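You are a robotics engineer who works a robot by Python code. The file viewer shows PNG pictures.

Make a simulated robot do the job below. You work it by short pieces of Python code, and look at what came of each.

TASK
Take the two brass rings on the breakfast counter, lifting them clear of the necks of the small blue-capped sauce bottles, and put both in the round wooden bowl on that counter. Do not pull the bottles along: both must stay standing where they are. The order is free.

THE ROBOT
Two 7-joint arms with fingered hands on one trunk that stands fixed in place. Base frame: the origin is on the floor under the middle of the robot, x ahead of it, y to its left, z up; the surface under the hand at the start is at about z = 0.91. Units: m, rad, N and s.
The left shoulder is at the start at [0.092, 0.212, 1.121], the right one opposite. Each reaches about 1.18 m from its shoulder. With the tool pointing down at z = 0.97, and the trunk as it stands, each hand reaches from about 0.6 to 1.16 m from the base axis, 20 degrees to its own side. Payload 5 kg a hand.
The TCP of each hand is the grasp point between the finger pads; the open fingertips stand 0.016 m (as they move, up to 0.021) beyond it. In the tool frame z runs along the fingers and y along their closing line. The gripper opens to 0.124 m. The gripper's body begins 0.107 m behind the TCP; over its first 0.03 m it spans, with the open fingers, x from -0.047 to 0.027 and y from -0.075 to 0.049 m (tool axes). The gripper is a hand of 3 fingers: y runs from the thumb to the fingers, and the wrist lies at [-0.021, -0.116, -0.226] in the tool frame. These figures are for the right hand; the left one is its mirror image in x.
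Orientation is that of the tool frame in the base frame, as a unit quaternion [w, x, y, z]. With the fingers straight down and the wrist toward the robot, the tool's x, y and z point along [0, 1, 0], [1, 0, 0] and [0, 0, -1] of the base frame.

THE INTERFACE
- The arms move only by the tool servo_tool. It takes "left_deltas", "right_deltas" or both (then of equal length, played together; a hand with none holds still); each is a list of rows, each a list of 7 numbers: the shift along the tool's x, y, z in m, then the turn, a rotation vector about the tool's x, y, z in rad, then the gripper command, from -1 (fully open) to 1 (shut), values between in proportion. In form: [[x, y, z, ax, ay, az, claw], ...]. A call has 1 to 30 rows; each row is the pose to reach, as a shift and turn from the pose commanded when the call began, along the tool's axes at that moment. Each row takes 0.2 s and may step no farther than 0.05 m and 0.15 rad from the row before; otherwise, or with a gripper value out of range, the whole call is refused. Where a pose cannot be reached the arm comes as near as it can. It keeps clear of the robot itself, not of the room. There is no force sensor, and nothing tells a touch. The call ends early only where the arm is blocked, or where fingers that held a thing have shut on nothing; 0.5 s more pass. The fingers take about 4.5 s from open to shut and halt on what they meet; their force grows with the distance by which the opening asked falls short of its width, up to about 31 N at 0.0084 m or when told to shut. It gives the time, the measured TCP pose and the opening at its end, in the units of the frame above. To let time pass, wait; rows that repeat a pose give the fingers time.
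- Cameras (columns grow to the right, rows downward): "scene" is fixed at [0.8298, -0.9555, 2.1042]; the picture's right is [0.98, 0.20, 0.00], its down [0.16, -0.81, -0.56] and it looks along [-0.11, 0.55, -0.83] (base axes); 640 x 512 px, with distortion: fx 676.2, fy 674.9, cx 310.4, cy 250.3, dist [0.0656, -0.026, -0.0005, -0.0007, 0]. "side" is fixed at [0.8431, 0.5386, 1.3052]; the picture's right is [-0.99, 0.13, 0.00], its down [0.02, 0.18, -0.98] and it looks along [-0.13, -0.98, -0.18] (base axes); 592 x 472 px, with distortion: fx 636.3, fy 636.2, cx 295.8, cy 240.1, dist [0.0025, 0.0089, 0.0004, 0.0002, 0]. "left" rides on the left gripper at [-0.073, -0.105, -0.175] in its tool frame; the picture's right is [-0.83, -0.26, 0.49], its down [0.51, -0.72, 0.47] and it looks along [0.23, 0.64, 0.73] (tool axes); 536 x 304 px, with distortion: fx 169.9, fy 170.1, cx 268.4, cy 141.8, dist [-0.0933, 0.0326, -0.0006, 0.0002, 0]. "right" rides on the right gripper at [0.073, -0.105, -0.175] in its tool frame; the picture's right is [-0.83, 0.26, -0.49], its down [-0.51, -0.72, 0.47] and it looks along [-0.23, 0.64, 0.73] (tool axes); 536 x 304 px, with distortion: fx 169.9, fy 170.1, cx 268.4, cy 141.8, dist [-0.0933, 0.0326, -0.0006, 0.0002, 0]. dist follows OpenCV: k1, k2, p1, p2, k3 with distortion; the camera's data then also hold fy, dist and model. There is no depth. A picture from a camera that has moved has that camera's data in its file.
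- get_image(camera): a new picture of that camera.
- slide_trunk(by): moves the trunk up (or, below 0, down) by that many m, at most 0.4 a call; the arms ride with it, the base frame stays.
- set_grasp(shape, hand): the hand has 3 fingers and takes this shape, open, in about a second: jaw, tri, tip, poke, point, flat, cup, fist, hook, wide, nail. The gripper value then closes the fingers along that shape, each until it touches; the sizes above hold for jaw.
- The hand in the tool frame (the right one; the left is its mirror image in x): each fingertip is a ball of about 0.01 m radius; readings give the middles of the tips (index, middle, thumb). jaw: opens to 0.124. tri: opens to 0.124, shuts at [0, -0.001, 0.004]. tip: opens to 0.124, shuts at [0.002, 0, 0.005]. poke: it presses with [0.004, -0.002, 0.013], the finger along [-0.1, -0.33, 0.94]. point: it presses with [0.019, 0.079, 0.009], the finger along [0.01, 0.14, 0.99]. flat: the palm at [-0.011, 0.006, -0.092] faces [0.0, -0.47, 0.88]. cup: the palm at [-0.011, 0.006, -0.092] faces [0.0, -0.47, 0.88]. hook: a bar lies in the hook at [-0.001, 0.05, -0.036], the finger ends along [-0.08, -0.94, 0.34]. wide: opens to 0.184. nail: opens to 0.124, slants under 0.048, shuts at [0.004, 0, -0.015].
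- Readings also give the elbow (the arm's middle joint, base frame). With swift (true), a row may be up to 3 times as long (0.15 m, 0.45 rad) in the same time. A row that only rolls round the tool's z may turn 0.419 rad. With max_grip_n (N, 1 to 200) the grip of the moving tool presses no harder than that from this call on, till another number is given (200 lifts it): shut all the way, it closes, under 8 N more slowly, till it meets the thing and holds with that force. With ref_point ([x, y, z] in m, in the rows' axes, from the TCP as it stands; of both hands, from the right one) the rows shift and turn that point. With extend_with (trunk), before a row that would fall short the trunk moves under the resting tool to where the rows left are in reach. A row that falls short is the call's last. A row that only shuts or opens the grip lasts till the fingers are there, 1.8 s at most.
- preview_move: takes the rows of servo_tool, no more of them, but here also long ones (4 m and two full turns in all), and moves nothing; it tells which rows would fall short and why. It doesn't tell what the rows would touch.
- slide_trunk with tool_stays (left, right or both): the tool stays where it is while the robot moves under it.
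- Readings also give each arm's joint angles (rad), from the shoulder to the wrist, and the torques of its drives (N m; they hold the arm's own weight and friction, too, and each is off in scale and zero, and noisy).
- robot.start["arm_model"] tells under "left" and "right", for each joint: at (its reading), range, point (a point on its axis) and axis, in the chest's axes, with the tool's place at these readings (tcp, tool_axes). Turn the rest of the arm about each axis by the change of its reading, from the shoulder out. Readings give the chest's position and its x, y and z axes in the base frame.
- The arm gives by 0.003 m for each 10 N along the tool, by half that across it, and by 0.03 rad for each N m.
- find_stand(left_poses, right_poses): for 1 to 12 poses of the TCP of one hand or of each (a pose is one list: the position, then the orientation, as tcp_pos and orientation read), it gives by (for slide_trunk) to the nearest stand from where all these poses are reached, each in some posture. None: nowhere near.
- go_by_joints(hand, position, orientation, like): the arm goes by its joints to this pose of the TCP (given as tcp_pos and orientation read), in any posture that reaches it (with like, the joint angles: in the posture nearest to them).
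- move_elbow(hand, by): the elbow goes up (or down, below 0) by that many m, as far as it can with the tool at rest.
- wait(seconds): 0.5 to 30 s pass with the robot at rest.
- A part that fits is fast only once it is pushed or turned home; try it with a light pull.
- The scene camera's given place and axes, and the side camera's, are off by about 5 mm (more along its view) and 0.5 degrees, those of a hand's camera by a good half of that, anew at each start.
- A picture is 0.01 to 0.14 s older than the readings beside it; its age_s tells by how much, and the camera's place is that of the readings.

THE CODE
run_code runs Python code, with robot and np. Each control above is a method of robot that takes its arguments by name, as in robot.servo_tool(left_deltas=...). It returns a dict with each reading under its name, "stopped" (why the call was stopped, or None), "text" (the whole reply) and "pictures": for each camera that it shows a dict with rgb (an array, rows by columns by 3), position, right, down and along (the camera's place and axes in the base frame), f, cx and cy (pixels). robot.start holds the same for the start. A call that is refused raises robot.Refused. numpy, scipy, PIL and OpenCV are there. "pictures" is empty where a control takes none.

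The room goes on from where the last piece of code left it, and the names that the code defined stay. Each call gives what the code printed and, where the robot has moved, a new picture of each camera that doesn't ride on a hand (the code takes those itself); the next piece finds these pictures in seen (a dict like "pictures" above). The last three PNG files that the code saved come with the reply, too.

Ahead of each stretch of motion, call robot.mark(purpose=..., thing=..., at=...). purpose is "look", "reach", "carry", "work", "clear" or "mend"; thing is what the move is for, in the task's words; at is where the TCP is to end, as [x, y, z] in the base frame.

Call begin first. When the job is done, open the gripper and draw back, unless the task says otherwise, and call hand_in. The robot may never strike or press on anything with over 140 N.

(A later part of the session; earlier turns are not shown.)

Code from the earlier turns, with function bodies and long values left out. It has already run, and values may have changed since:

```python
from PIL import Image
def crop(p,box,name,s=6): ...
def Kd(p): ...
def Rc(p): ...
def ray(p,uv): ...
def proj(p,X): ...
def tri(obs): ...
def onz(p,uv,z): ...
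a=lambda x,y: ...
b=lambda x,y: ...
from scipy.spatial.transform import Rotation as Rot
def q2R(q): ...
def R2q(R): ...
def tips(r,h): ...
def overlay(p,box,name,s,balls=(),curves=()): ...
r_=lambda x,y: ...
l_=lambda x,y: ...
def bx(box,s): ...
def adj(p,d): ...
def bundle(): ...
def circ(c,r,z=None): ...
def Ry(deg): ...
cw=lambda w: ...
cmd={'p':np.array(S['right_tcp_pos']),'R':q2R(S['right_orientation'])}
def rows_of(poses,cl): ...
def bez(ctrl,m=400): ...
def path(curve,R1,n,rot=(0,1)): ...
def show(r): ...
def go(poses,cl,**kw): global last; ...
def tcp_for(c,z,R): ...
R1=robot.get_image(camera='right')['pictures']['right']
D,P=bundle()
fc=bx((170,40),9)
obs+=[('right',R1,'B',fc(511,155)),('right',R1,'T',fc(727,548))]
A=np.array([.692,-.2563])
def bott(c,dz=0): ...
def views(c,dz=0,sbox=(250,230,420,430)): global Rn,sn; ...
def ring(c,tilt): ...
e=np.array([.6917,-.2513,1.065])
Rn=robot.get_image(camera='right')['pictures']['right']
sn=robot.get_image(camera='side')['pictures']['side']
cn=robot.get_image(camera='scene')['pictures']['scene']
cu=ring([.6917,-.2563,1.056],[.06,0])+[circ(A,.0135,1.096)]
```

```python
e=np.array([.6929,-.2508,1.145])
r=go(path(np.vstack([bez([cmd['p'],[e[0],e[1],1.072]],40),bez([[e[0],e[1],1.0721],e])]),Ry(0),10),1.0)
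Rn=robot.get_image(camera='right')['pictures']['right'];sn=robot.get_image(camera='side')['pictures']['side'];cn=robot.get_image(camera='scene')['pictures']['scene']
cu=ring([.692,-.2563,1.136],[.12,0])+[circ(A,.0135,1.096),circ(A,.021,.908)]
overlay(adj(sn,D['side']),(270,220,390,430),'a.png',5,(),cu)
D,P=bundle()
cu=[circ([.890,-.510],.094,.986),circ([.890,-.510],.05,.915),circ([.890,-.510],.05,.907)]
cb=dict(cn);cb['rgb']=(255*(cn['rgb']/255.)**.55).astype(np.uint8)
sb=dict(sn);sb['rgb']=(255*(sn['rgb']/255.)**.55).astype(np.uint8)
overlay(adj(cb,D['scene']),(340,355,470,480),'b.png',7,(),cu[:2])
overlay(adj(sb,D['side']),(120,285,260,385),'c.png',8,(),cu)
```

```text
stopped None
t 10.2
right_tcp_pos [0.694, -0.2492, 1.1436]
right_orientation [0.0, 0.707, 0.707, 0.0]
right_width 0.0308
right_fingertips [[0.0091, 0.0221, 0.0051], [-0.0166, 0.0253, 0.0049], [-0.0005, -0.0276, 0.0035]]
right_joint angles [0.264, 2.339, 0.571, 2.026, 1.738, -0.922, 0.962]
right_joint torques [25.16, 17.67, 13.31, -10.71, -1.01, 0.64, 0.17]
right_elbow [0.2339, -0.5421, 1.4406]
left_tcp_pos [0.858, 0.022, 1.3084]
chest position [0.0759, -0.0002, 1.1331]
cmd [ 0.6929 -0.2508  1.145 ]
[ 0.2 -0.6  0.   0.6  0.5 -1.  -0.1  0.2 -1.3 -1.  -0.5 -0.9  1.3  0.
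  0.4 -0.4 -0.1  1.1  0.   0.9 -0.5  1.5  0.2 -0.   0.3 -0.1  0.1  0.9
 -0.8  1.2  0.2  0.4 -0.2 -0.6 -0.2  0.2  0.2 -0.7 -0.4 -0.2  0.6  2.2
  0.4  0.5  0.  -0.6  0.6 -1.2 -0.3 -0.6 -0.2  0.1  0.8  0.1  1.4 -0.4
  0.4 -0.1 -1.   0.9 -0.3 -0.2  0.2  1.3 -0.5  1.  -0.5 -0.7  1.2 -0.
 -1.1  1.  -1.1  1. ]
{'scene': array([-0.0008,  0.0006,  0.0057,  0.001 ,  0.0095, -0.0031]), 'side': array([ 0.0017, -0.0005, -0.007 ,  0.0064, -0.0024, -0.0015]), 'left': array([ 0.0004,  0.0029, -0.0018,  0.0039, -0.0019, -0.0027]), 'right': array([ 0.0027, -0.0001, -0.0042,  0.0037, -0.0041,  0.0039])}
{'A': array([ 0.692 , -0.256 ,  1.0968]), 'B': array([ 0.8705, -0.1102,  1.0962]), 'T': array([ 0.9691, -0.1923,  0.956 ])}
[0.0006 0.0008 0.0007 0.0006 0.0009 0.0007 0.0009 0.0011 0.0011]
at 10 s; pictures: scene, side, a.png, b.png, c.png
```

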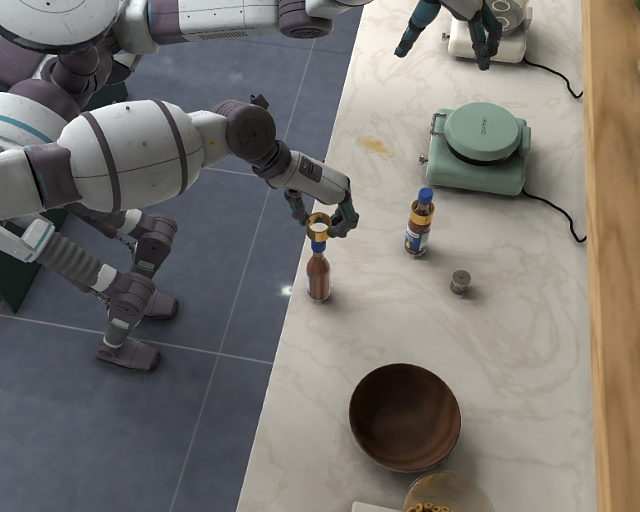

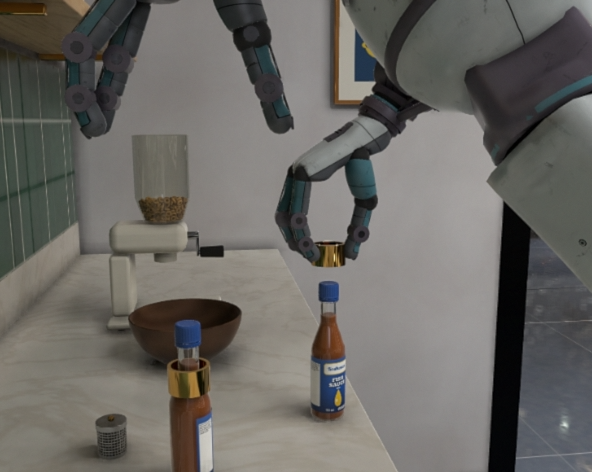

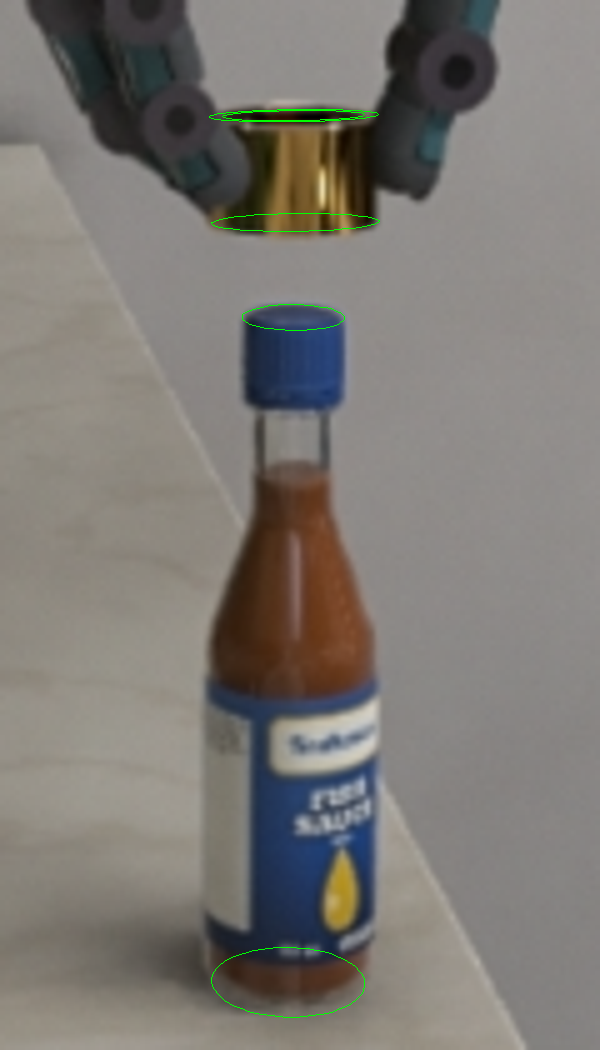

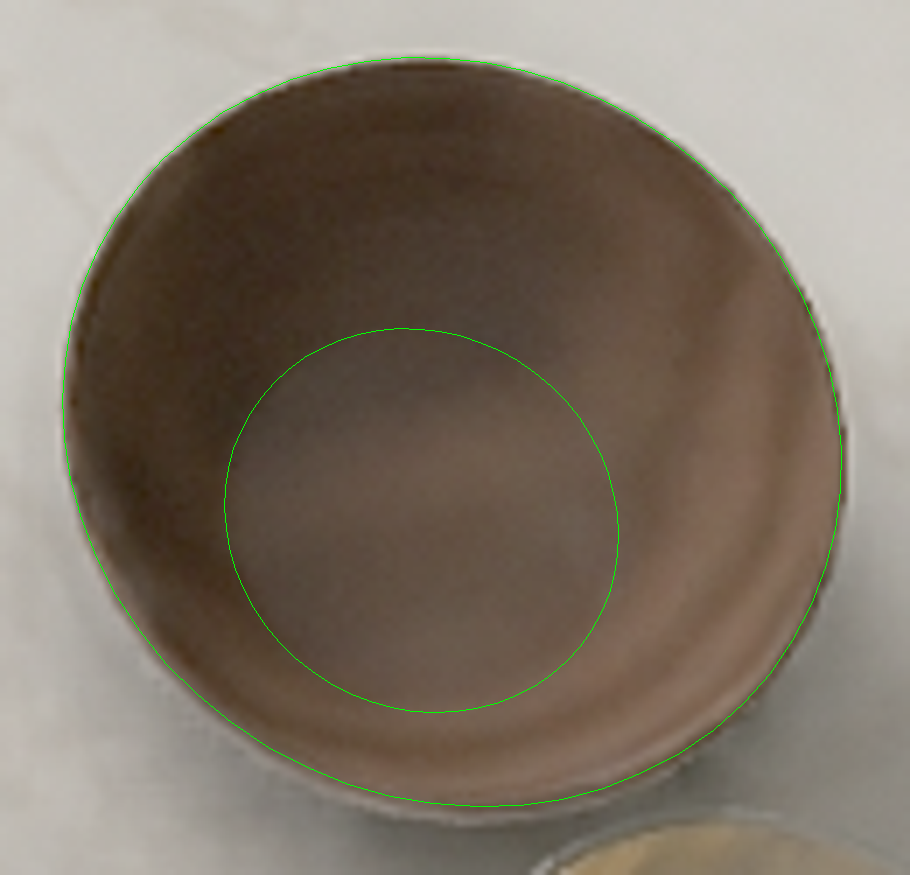

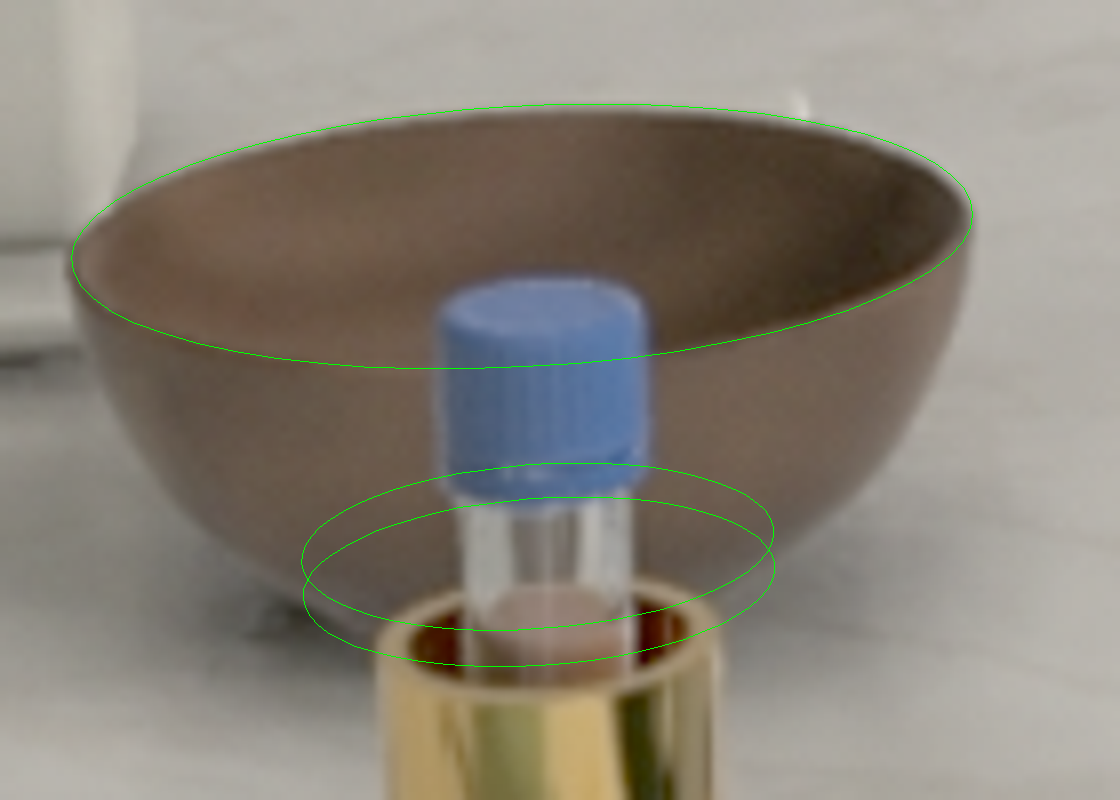

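```python
Rfree=Rn
e=np.array([.885,-.526,.946])
robot.mark(purpose='carry',thing='first brass ring, into the wooden bowl',at=[.885,-.526,.939])
ps=path(bez([cmd['p'],cmd['p']+[.06,-.08,.02],[.885,-.526,1.15],[.885,-.526,1.08],e]),Ry(0),18)
r=go(ps,1.0)
Rn=robot.get_image(camera='right')['pictures']['right']
def gam(p,g=.6):
    q=dict(p);q['rgb']=(255*(p['rgb']/255.)**g).astype(np.uint8);return q
overlay(adj(gam(Rn),D['right']),(170,80,390,290),'a.png',5,(),[circ([.890,-.511],.094,.985),circ([.890,-.511],.047,.915)])
crop(gam(Rfree),(170,80,390,290),'b.png',5)
```

```text
stopped None
t 14.3
right_tcp_pos [0.8869, -0.5253, 0.9464]
right_orientation [0.0, 0.707, 0.707, 0.0]
right_width 0.0284
right_fingertips [[0.0091, 0.0221, 0.0051], [-0.0166, 0.0253, 0.0049], [0.0003, -0.0286, 0.0033]]
right_joint angles [-0.3, 2.196, 0.597, 1.374, 1.864, -0.648, 0.274]
right_joint torques [36.01, 19.17, 15.8, -8.1, -0.06, 1.23, 0.1]
right_elbow [0.345, -0.5881, 1.2837]
left_tcp_pos [0.8578, 0.0219, 1.3085]
chest position [0.0758, -0.0003, 1.1331]
cmd [ 0.885 -0.526  0.946]
at 14 s; pictures: scene, side, a.png, b.png
```

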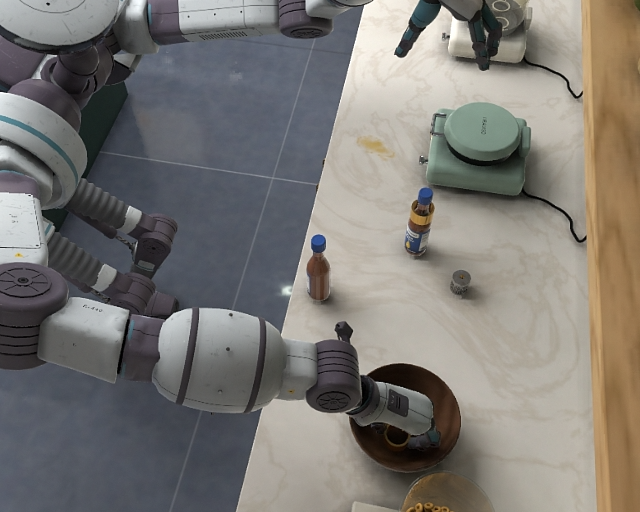

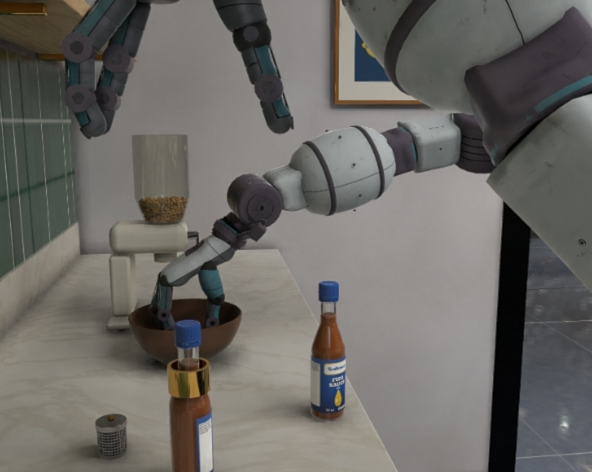

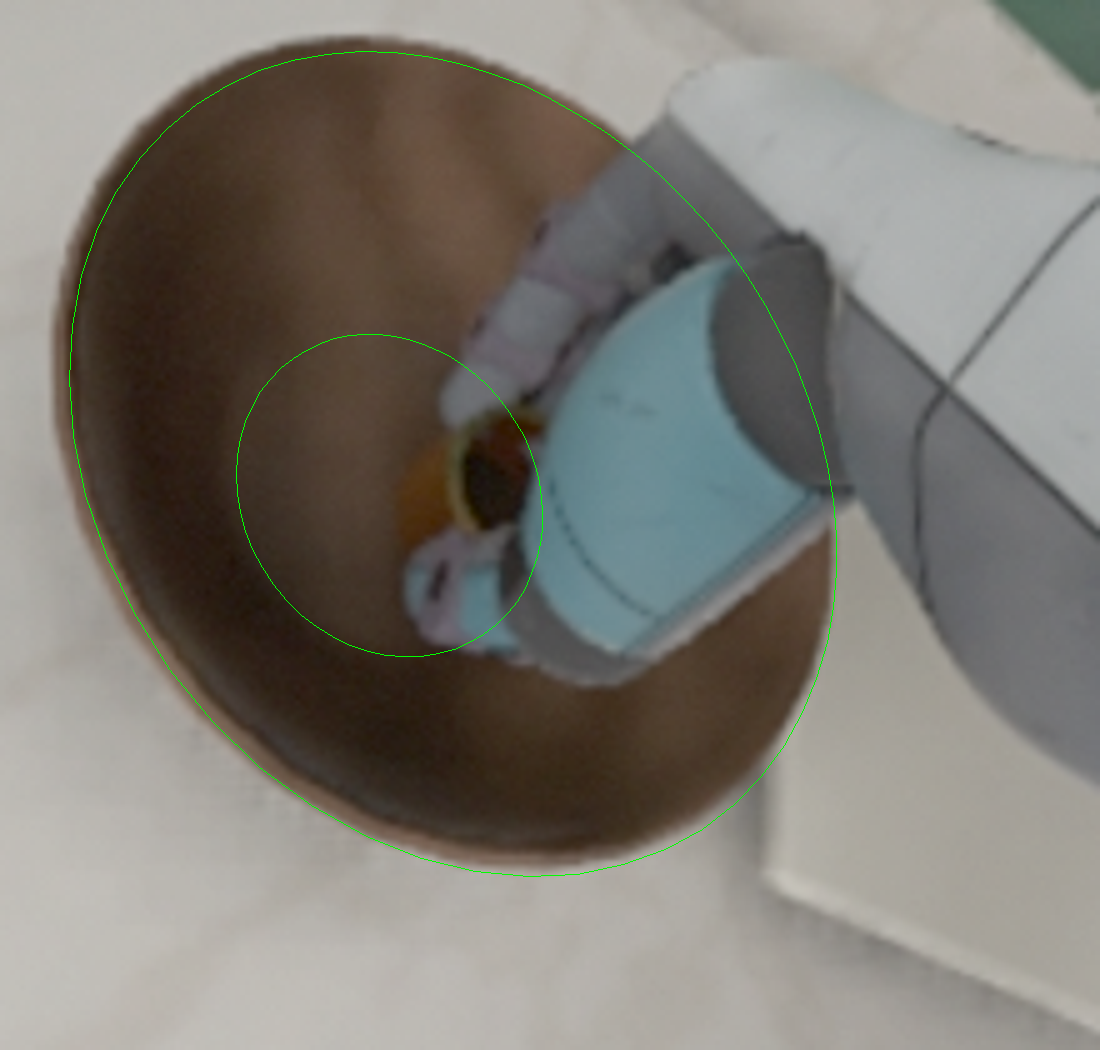

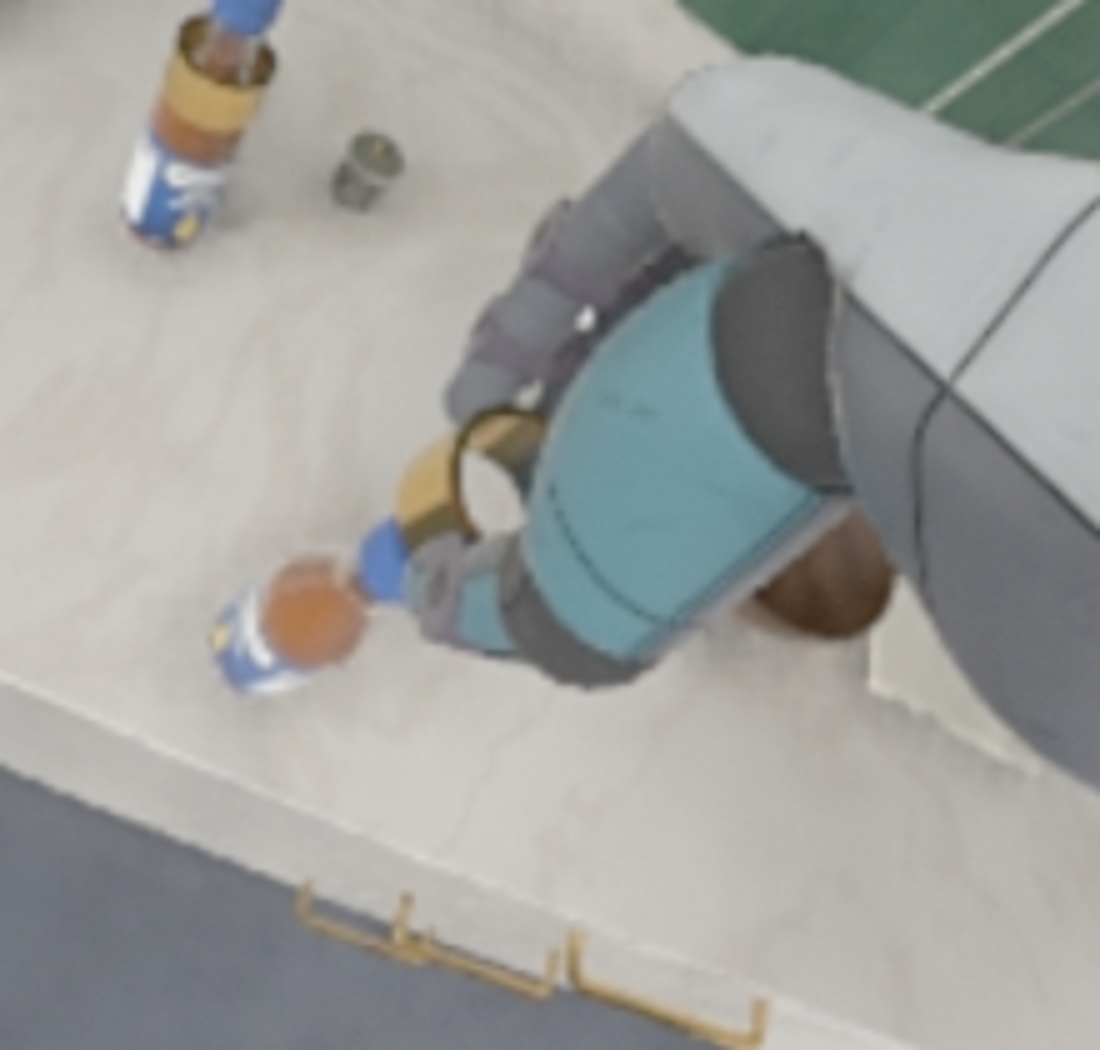

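```python
Rprev=Rn
e=np.array([.885,-.525,.938])
r=go(path(bez([cmd['p'],e]),Ry(0),3),1.0)
Rn=robot.get_image(camera='right')['pictures']['right']
im=np.hstack([gam(p)['rgb'][140:220,230:310] for p in (Rprev,Rn)]);Image.fromarray(im).resize((1440,720),Image.BICUBIC).save('a.png')
crop(gam(robot.get_image(camera='scene')['pictures']['scene']),(340,355,470,480),'b.png',7)
```

```text
stopped None
t 15.1
right_tcp_pos [0.8861, -0.525, 0.9401]
right_orientation [0.0, 0.708, 0.706, 0.0]
right_width 0.0284
right_fingertips [[0.0091, 0.0221, 0.0051], [-0.0166, 0.0253, 0.0049], [0.0003, -0.0286, 0.0033]]
right_joint angles [-0.309, 2.197, 0.593, 1.375, 1.857, -0.637, 0.281]
right_joint torques [35.06, 17.96, 14.26, -9.01, -0.31, 0.96, -0.02]
right_elbow [0.3456, -0.59, 1.2804]
left_tcp_pos [0.8577, 0.0221, 1.3085]
chest position [0.0757, -0.0001, 1.1331]
cmd [ 0.885 -0.525  0.938]
at 15 s; pictures: scene, side, a.png, b.png
```

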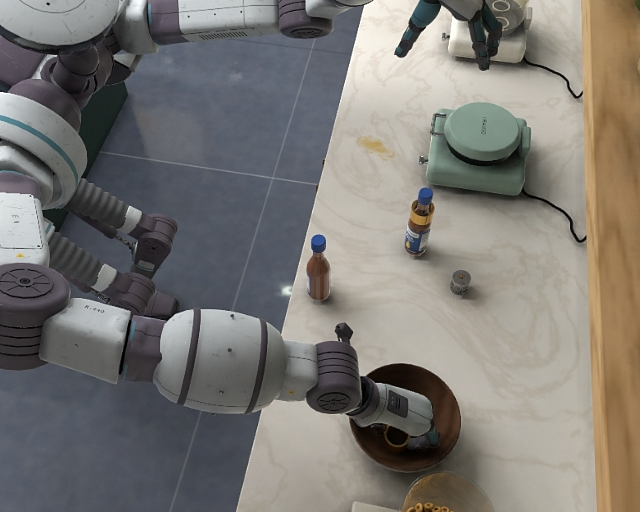

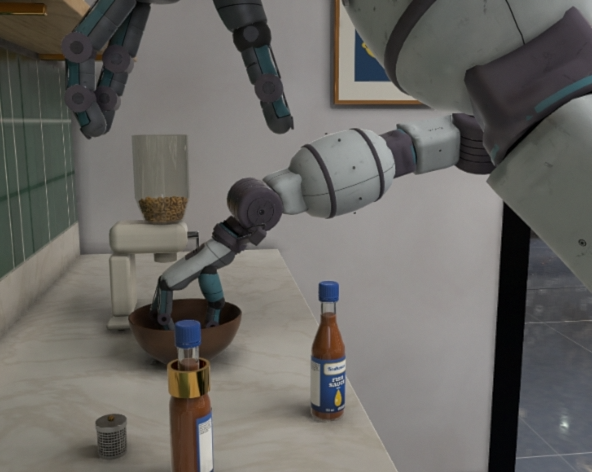

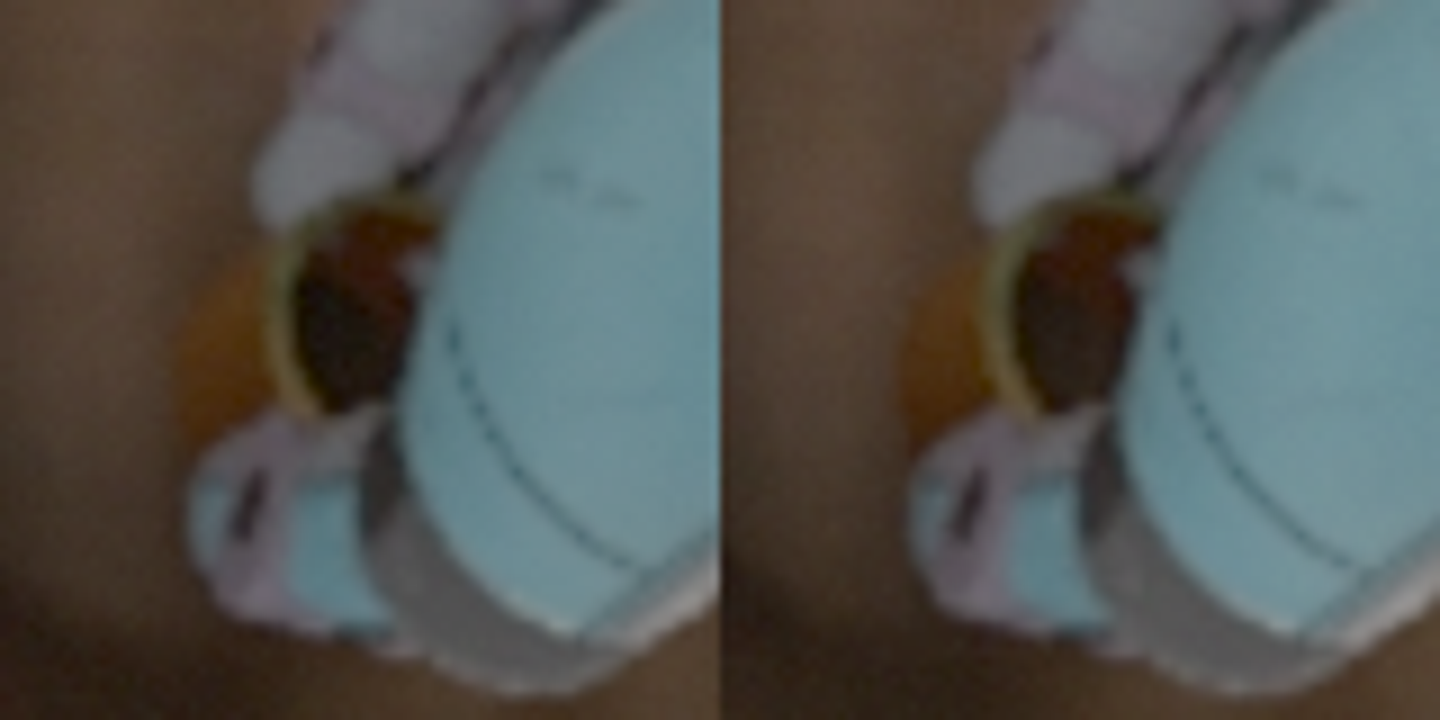

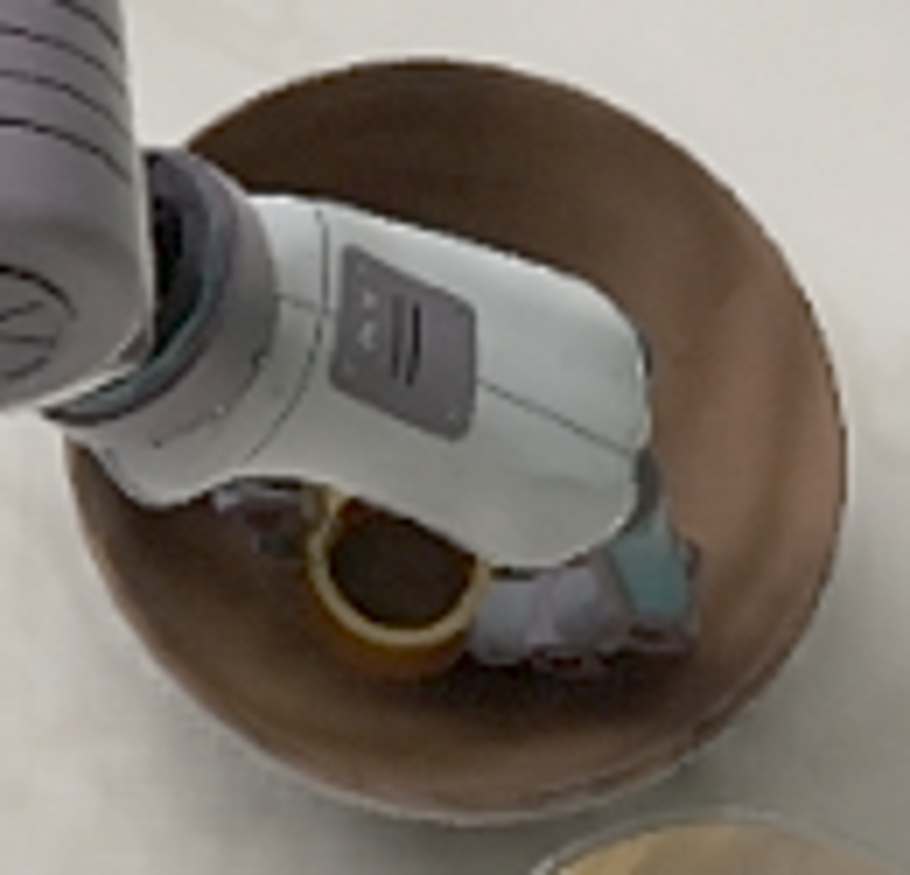

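```python
robot.mark(purpose='clear',thing='first brass ring in the wooden bowl',at=[.885,-.525,.9365])
e=np.array([.885,-.525,.9365])
r=go([(e,Ry(0)),(e,Ry(0))],[1.0,cw(.05)])
Rprev=Rn;Rn=robot.get_image(camera='right')['pictures']['right']
im=np.hstack([gam(p)['rgb'][140:220,230:310] for p in (Rprev,Rn)]);Image.fromarray(im).resize((1120,560),Image.BICUBIC).save('c.png')
if r['stopped'] is None and r['right_width']>.045:
    OFF=np.array([-.005,-.001,0]);B=np.array([.8706,-.1103]);RB=Ry(20)
    robot.mark(purpose='reach',thing='brass ring on the far sauce bottle',at=tcp_for(B,1.044,RB).tolist())
    e2=tcp_for(B,1.105,RB)
    cv=np.vstack([bez([e,e+[0,0,.04]],40),bez([e+[0,0,.0401],e+[0,0,.17],[.88,-.38,1.17],e2+[0,-.05,.085],e2+[0,0,.06],e2])])
    ps=path(cv,RB,23,rot=(.2,.85))
    print(np.array([p for p,_ in ps]))
    cl=[cw(.05)]*8+np.linspace(cw(.05),cw(.066),8).tolist()+[cw(.066)]*7
    pv=robot.preview_move(right_deltas=rows_of(ps,cl))['text'];print(pv)
    if pv.startswith('every row'):
        r=go(ps,cl)
        R2=robot.get_image(camera='right')['pictures']['right'];s2=robot.get_image(camera='side')['pictures']['side']
        T=[(x,.009) for x in tips(r,'right')]
        overlay(adj(R2,D['right']),(190,110,330,250),'a.png',7,T,bott(B))
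        overlay(adj(s2,D['side']),(110,250,280,420),'b.png',6,T,bott(B))
```

```text
stopped None
t 16.8
right_tcp_pos [0.8862, -0.5241, 0.9357]
right_orientation [0.0, 0.707, 0.707, 0.0]
right_width 0.0465
right_fingertips [[0.0093, 0.0352, 0.0046], [-0.0153, 0.0343, 0.0052], [-0.0001, -0.0355, 0.003]]
right_joint angles [-0.311, 2.197, 0.592, 1.377, 1.855, -0.632, 0.283]
right_joint torques [37.54, 19.54, 15.61, -8.58, -0.1, 1.1, 0.03]
right_elbow [0.3415, -0.587, 1.2812]
left_tcp_pos [0.8577, 0.022, 1.3086]
chest position [0.0758, -0.0002, 1.1331]
cmd [ 0.885  -0.525   0.9365]
[[ 0.885  -0.525   0.9392]
 [ 0.885  -0.525   0.9472]
 [ 0.885  -0.525   0.9604]
 [ 0.885  -0.525   0.9786]
 [ 0.8849 -0.5228  1.0012]
 [ 0.8846 -0.5151  1.0269]
 [ 0.8841 -0.5     1.0534]
 [ 0.8832 -0.4773  1.0783]
 [ 0.8821 -0.4486  1.1001]
 [ 0.8809 -0.4154  1.1184]
 [ 0.8795 -0.3794  1.1334]
 [ 0.878  -0.3418  1.1453]
 [ 0.8766 -0.3038  1.1542]
 [ 0.8751 -0.2663  1.1602]
 [ 0.8738 -0.2304  1.1634]
 [ 0.8726 -0.1967  1.1636]
 [ 0.8715 -0.1663  1.1606]
 [ 0.8707 -0.1403  1.1538]
 [ 0.8701 -0.1207  1.1426]
 [ 0.8699 -0.1097  1.1283]
 [ 0.8698 -0.106   1.1157]
 [ 0.8698 -0.1053  1.1077]
 [ 0.8698 -0.1053  1.105 ]]
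every row is in reach
right fingertips at the last pose, as now bent (base frame): [[0.9, -0.084, 1.1], [0.909, -0.108, 1.1], [0.837, -0.117, 1.101]]
stopped None
t 21.8
right_tcp_pos [0.8687, -0.1044, 1.1054]
right_orientation [0.001, 0.574, 0.819, -0.001]
right_width 0.0642
right_fingertips [[0.0093, 0.0423, 0.0055], [-0.0158, 0.0419, 0.005], [-0.0009, -0.0428, 0.004]]
right_joint angles [-0.358, 2.534, 1.094, 1.548, 1.73, -0.935, 0.578]
right_joint torques [40.77, 5.38, 17.26, -8.89, -0.41, 1.07, 0.04]
right_elbow [0.4358, -0.4597, 1.3423]
left_tcp_pos [0.8577, 0.0221, 1.3086]
chest position [0.0757, -0.0001, 1.1333]
cmd [ 0.8698 -0.1053  1.105 ]
at 22 s; pictures: scene, side, c.png, a.png, b.png
```

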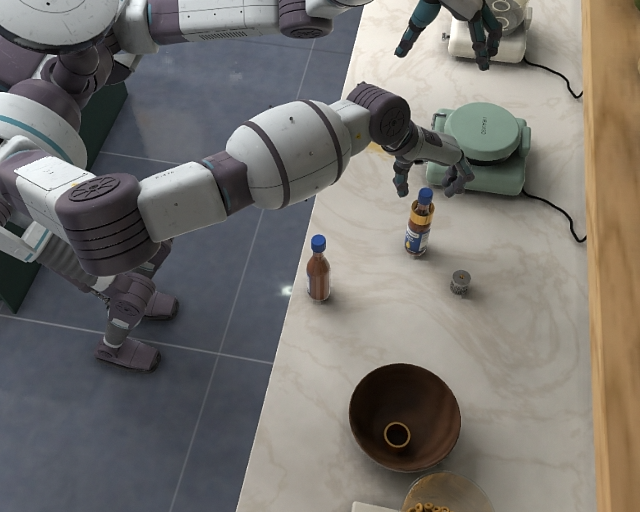

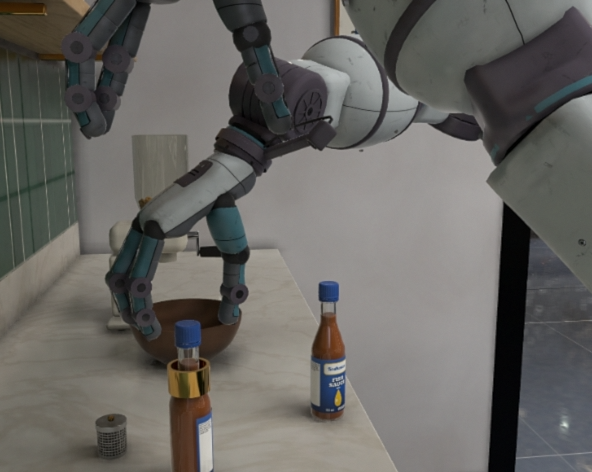

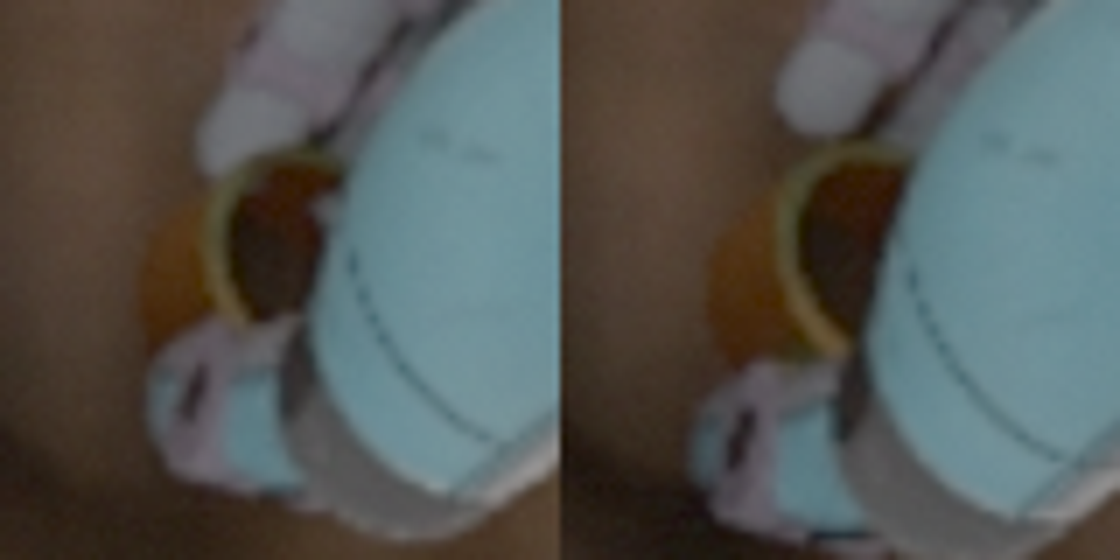

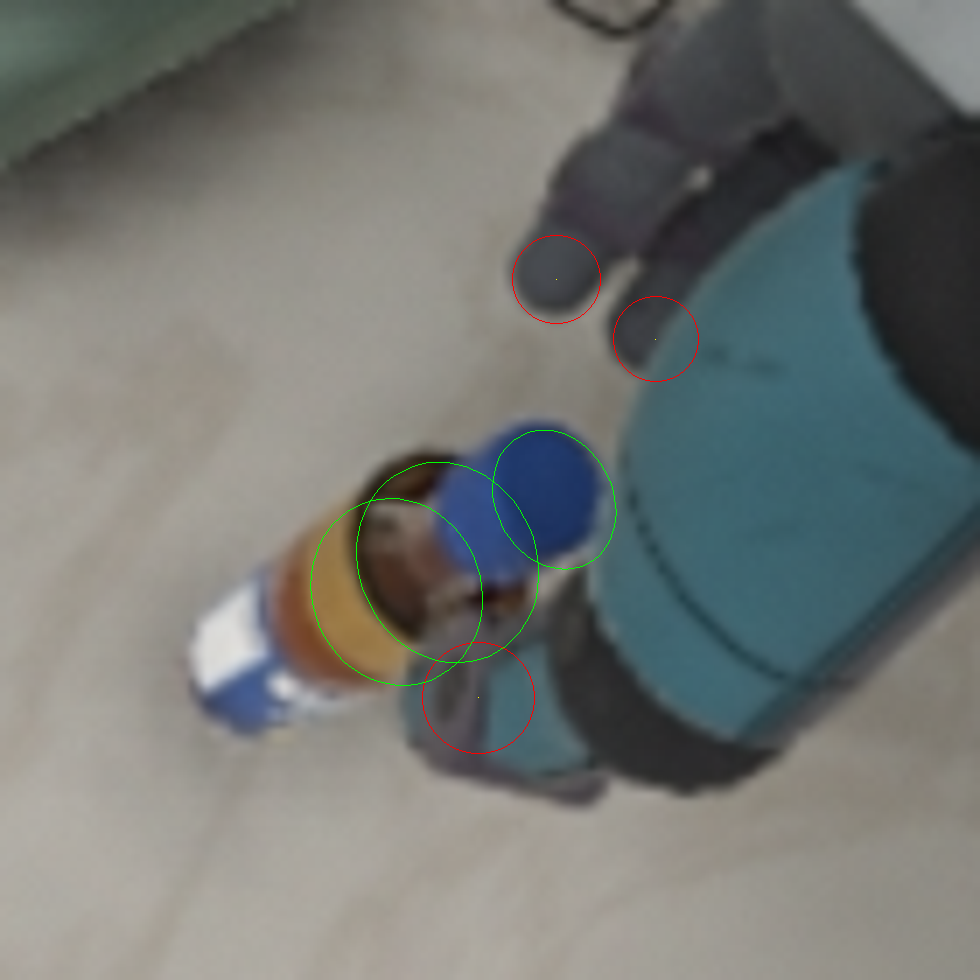

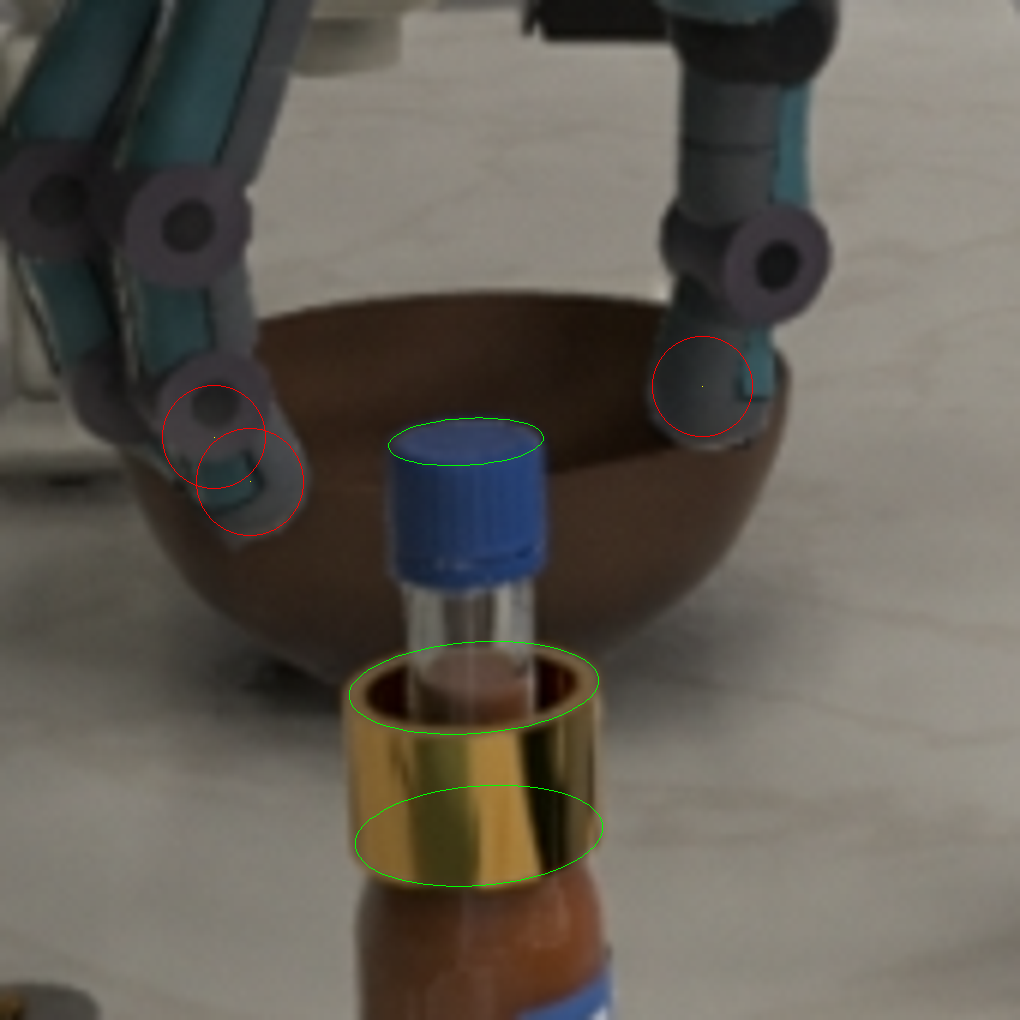

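```python
B=np.array([.8706,-.1093])
cbowl=robot.get_image(camera='scene')['pictures']['scene']
e=np.array([.8700,-.1047,1.0442])
r=go(path(bez([cmd['p'],e]),RB,6),np.linspace(cw(.066),cw(.056),7)[1:].tolist())
r=go([(e,RB)],1.0,max_grip_n=10)
def three(cu,sb=(140,300,240,410),cbx=(395,170,455,260)):
    global Rn,sn,cn
    Rn=robot.get_image(camera='right')['pictures']['right'];sn=robot.get_image(camera='side')['pictures']['side'];cn=robot.get_image(camera='scene')['pictures']['scene']
    overlay(adj(Rn,D['right']),(220,135,310,225),'a.png',10,(),cu)
    overlay(adj(sn,D['side']),sb,'b.png',8,(),cu)
    overlay(adj(cn,D['scene']),cbx,'c.png',10,(),cu)
three(ring([*B,1.0362],[0,0])+[circ(B,.0135,1.096)])
```

```text
stopped None
t 23.5
right_tcp_pos [0.871, -0.1034, 1.0427]
right_orientation [0.001, 0.574, 0.819, -0.001]
right_width 0.0566
right_fingertips [[0.0088, 0.0377, 0.0045], [-0.0158, 0.038, 0.005], [-0.0002, -0.0381, 0.0033]]
right_joint angles [-0.45, 2.508, 1.119, 1.595, 1.607, -0.901, 0.648]
right_joint torques [43.0, 5.36, 18.2, -7.79, -0.52, 1.02, 0.12]
right_elbow [0.4492, -0.4666, 1.3091]
left_tcp_pos [0.8606, 0.0224, 1.3079]
chest position [0.0761, -0.0004, 1.1331]
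cmd [ 0.87   -0.1047  1.0442]
stopped None
t 25.4
right_tcp_pos [0.8701, -0.105, 1.0435]
right_orientation [0.001, 0.574, 0.819, -0.001]
right_width 0.0292
right_fingertips [[0.0091, 0.0206, 0.0045], [-0.016, 0.0244, 0.0057], [-0.0013, -0.0285, 0.0038]]
right_joint angles [-0.449, 2.508, 1.119, 1.597, 1.607, -0.901, 0.649]
right_joint torques [43.29, 4.42, 17.11, -7.16, -0.49, 0.78, 0.24]
right_elbow [0.4492, -0.4666, 1.3091]
left_tcp_pos [0.8602, 0.0228, 1.3082]
chest position [0.0758, -0.0001, 1.1332]
cmd [ 0.87   -0.1047  1.0442]
at 25 s; pictures: scene, side, a.png, b.png, c.png
```

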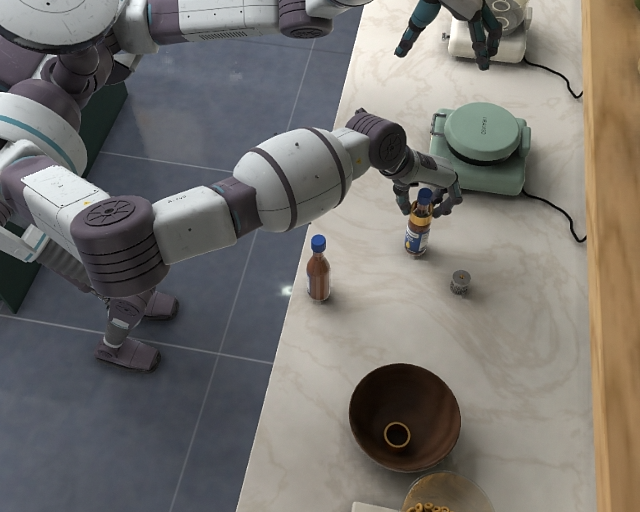

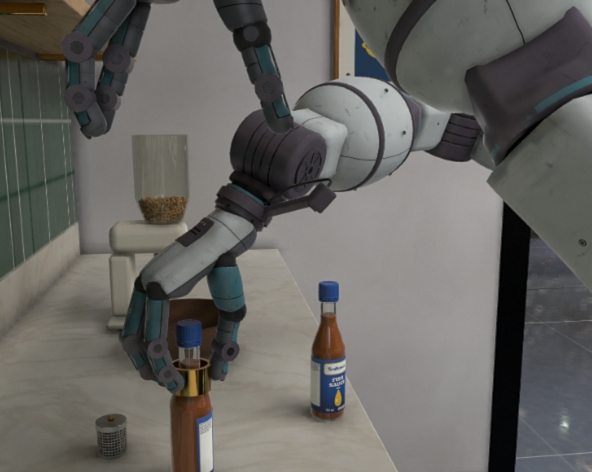

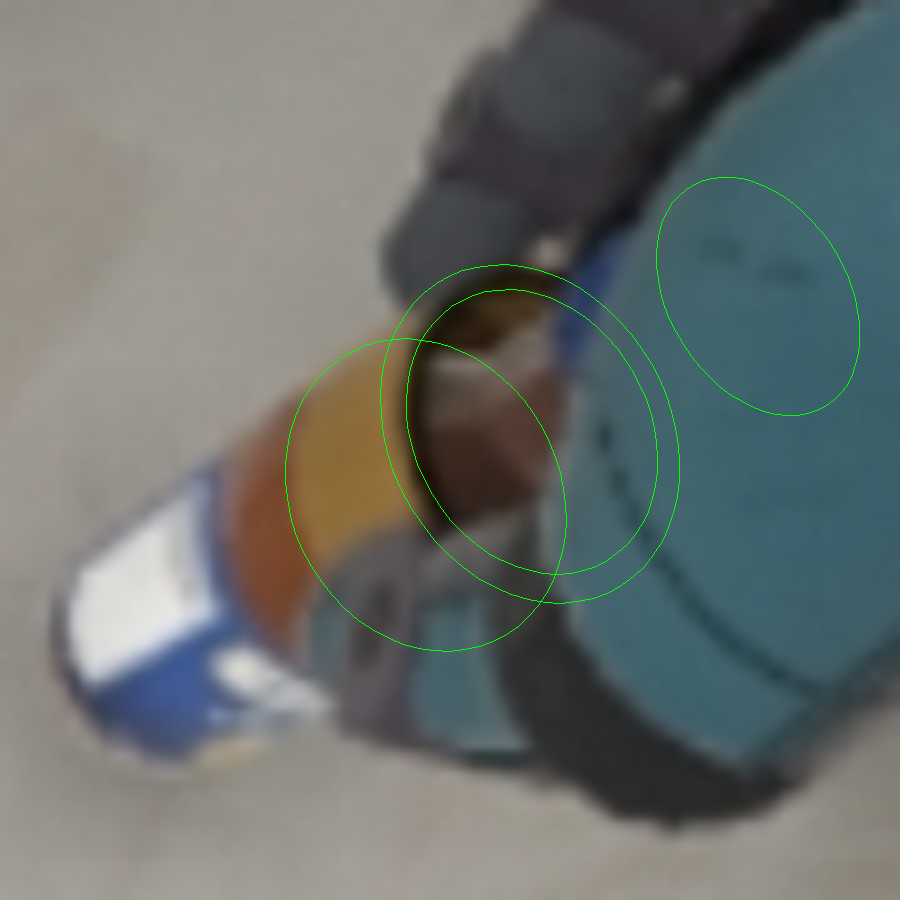

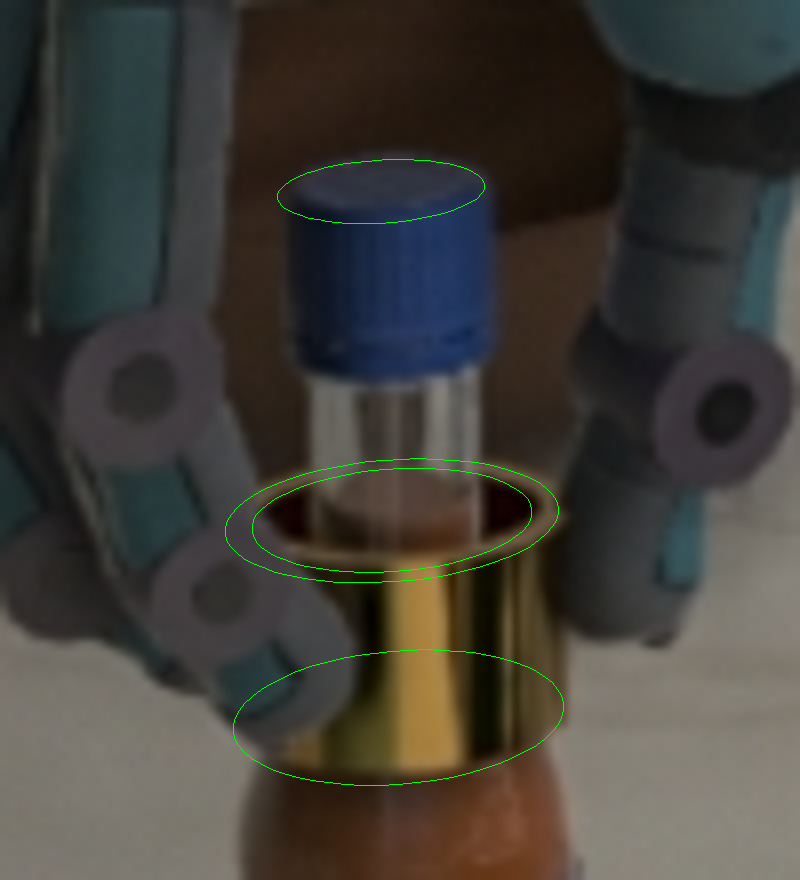

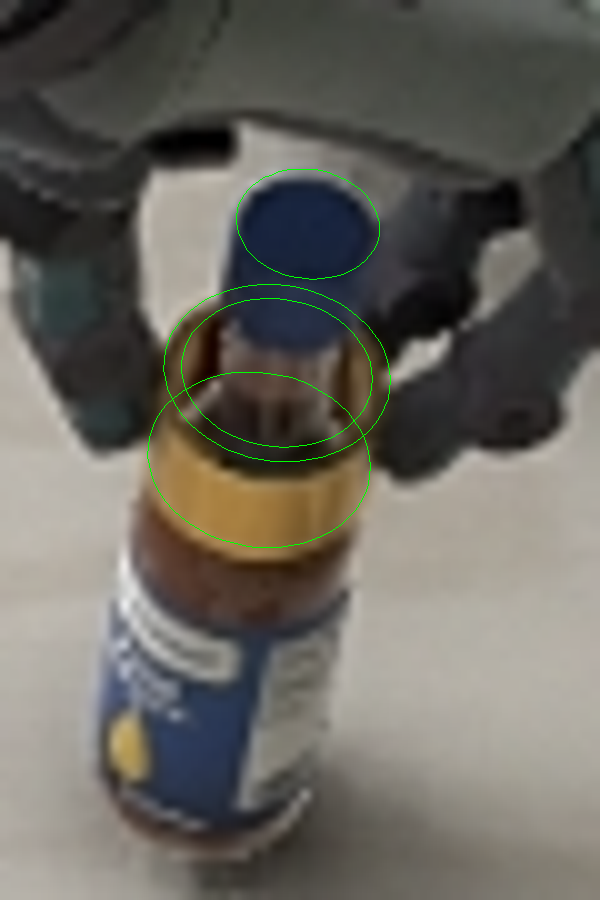

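```python
robot.mark(purpose='carry',thing='brass ring, up clear of the far bottle neck',at=[.8718,-.1028,1.142])
e=np.array([.8718,-.1028,1.064])
r=go(path(bez([cmd['p'],e]),RB,4),1.0)
three(ring([*B,1.056],[.1,.03])+[circ(B,.0135,1.096)])
```

```text
stopped None
t 26.7
right_tcp_pos [0.871, -0.1041, 1.0648]
right_orientation [0.001, 0.574, 0.819, -0.001]
right_width 0.0299
right_fingertips [[0.0087, 0.019, 0.0038], [-0.016, 0.0244, 0.0057], [0.0007, -0.0296, 0.0029]]
right_joint angles [-0.433, 2.515, 1.131, 1.576, 1.639, -0.923, 0.623]
right_joint torques [41.95, 5.7, 17.16, -7.89, -0.57, 0.85, 0.16]
right_elbow [0.4483, -0.4666, 1.3168]
left_tcp_pos [0.8602, 0.0227, 1.3082]
chest position [0.0758, -0.0002, 1.1332]
cmd [ 0.8718 -0.1028  1.064 ]
at 27 s; pictures: scene, side, a.png, b.png, c.png
```

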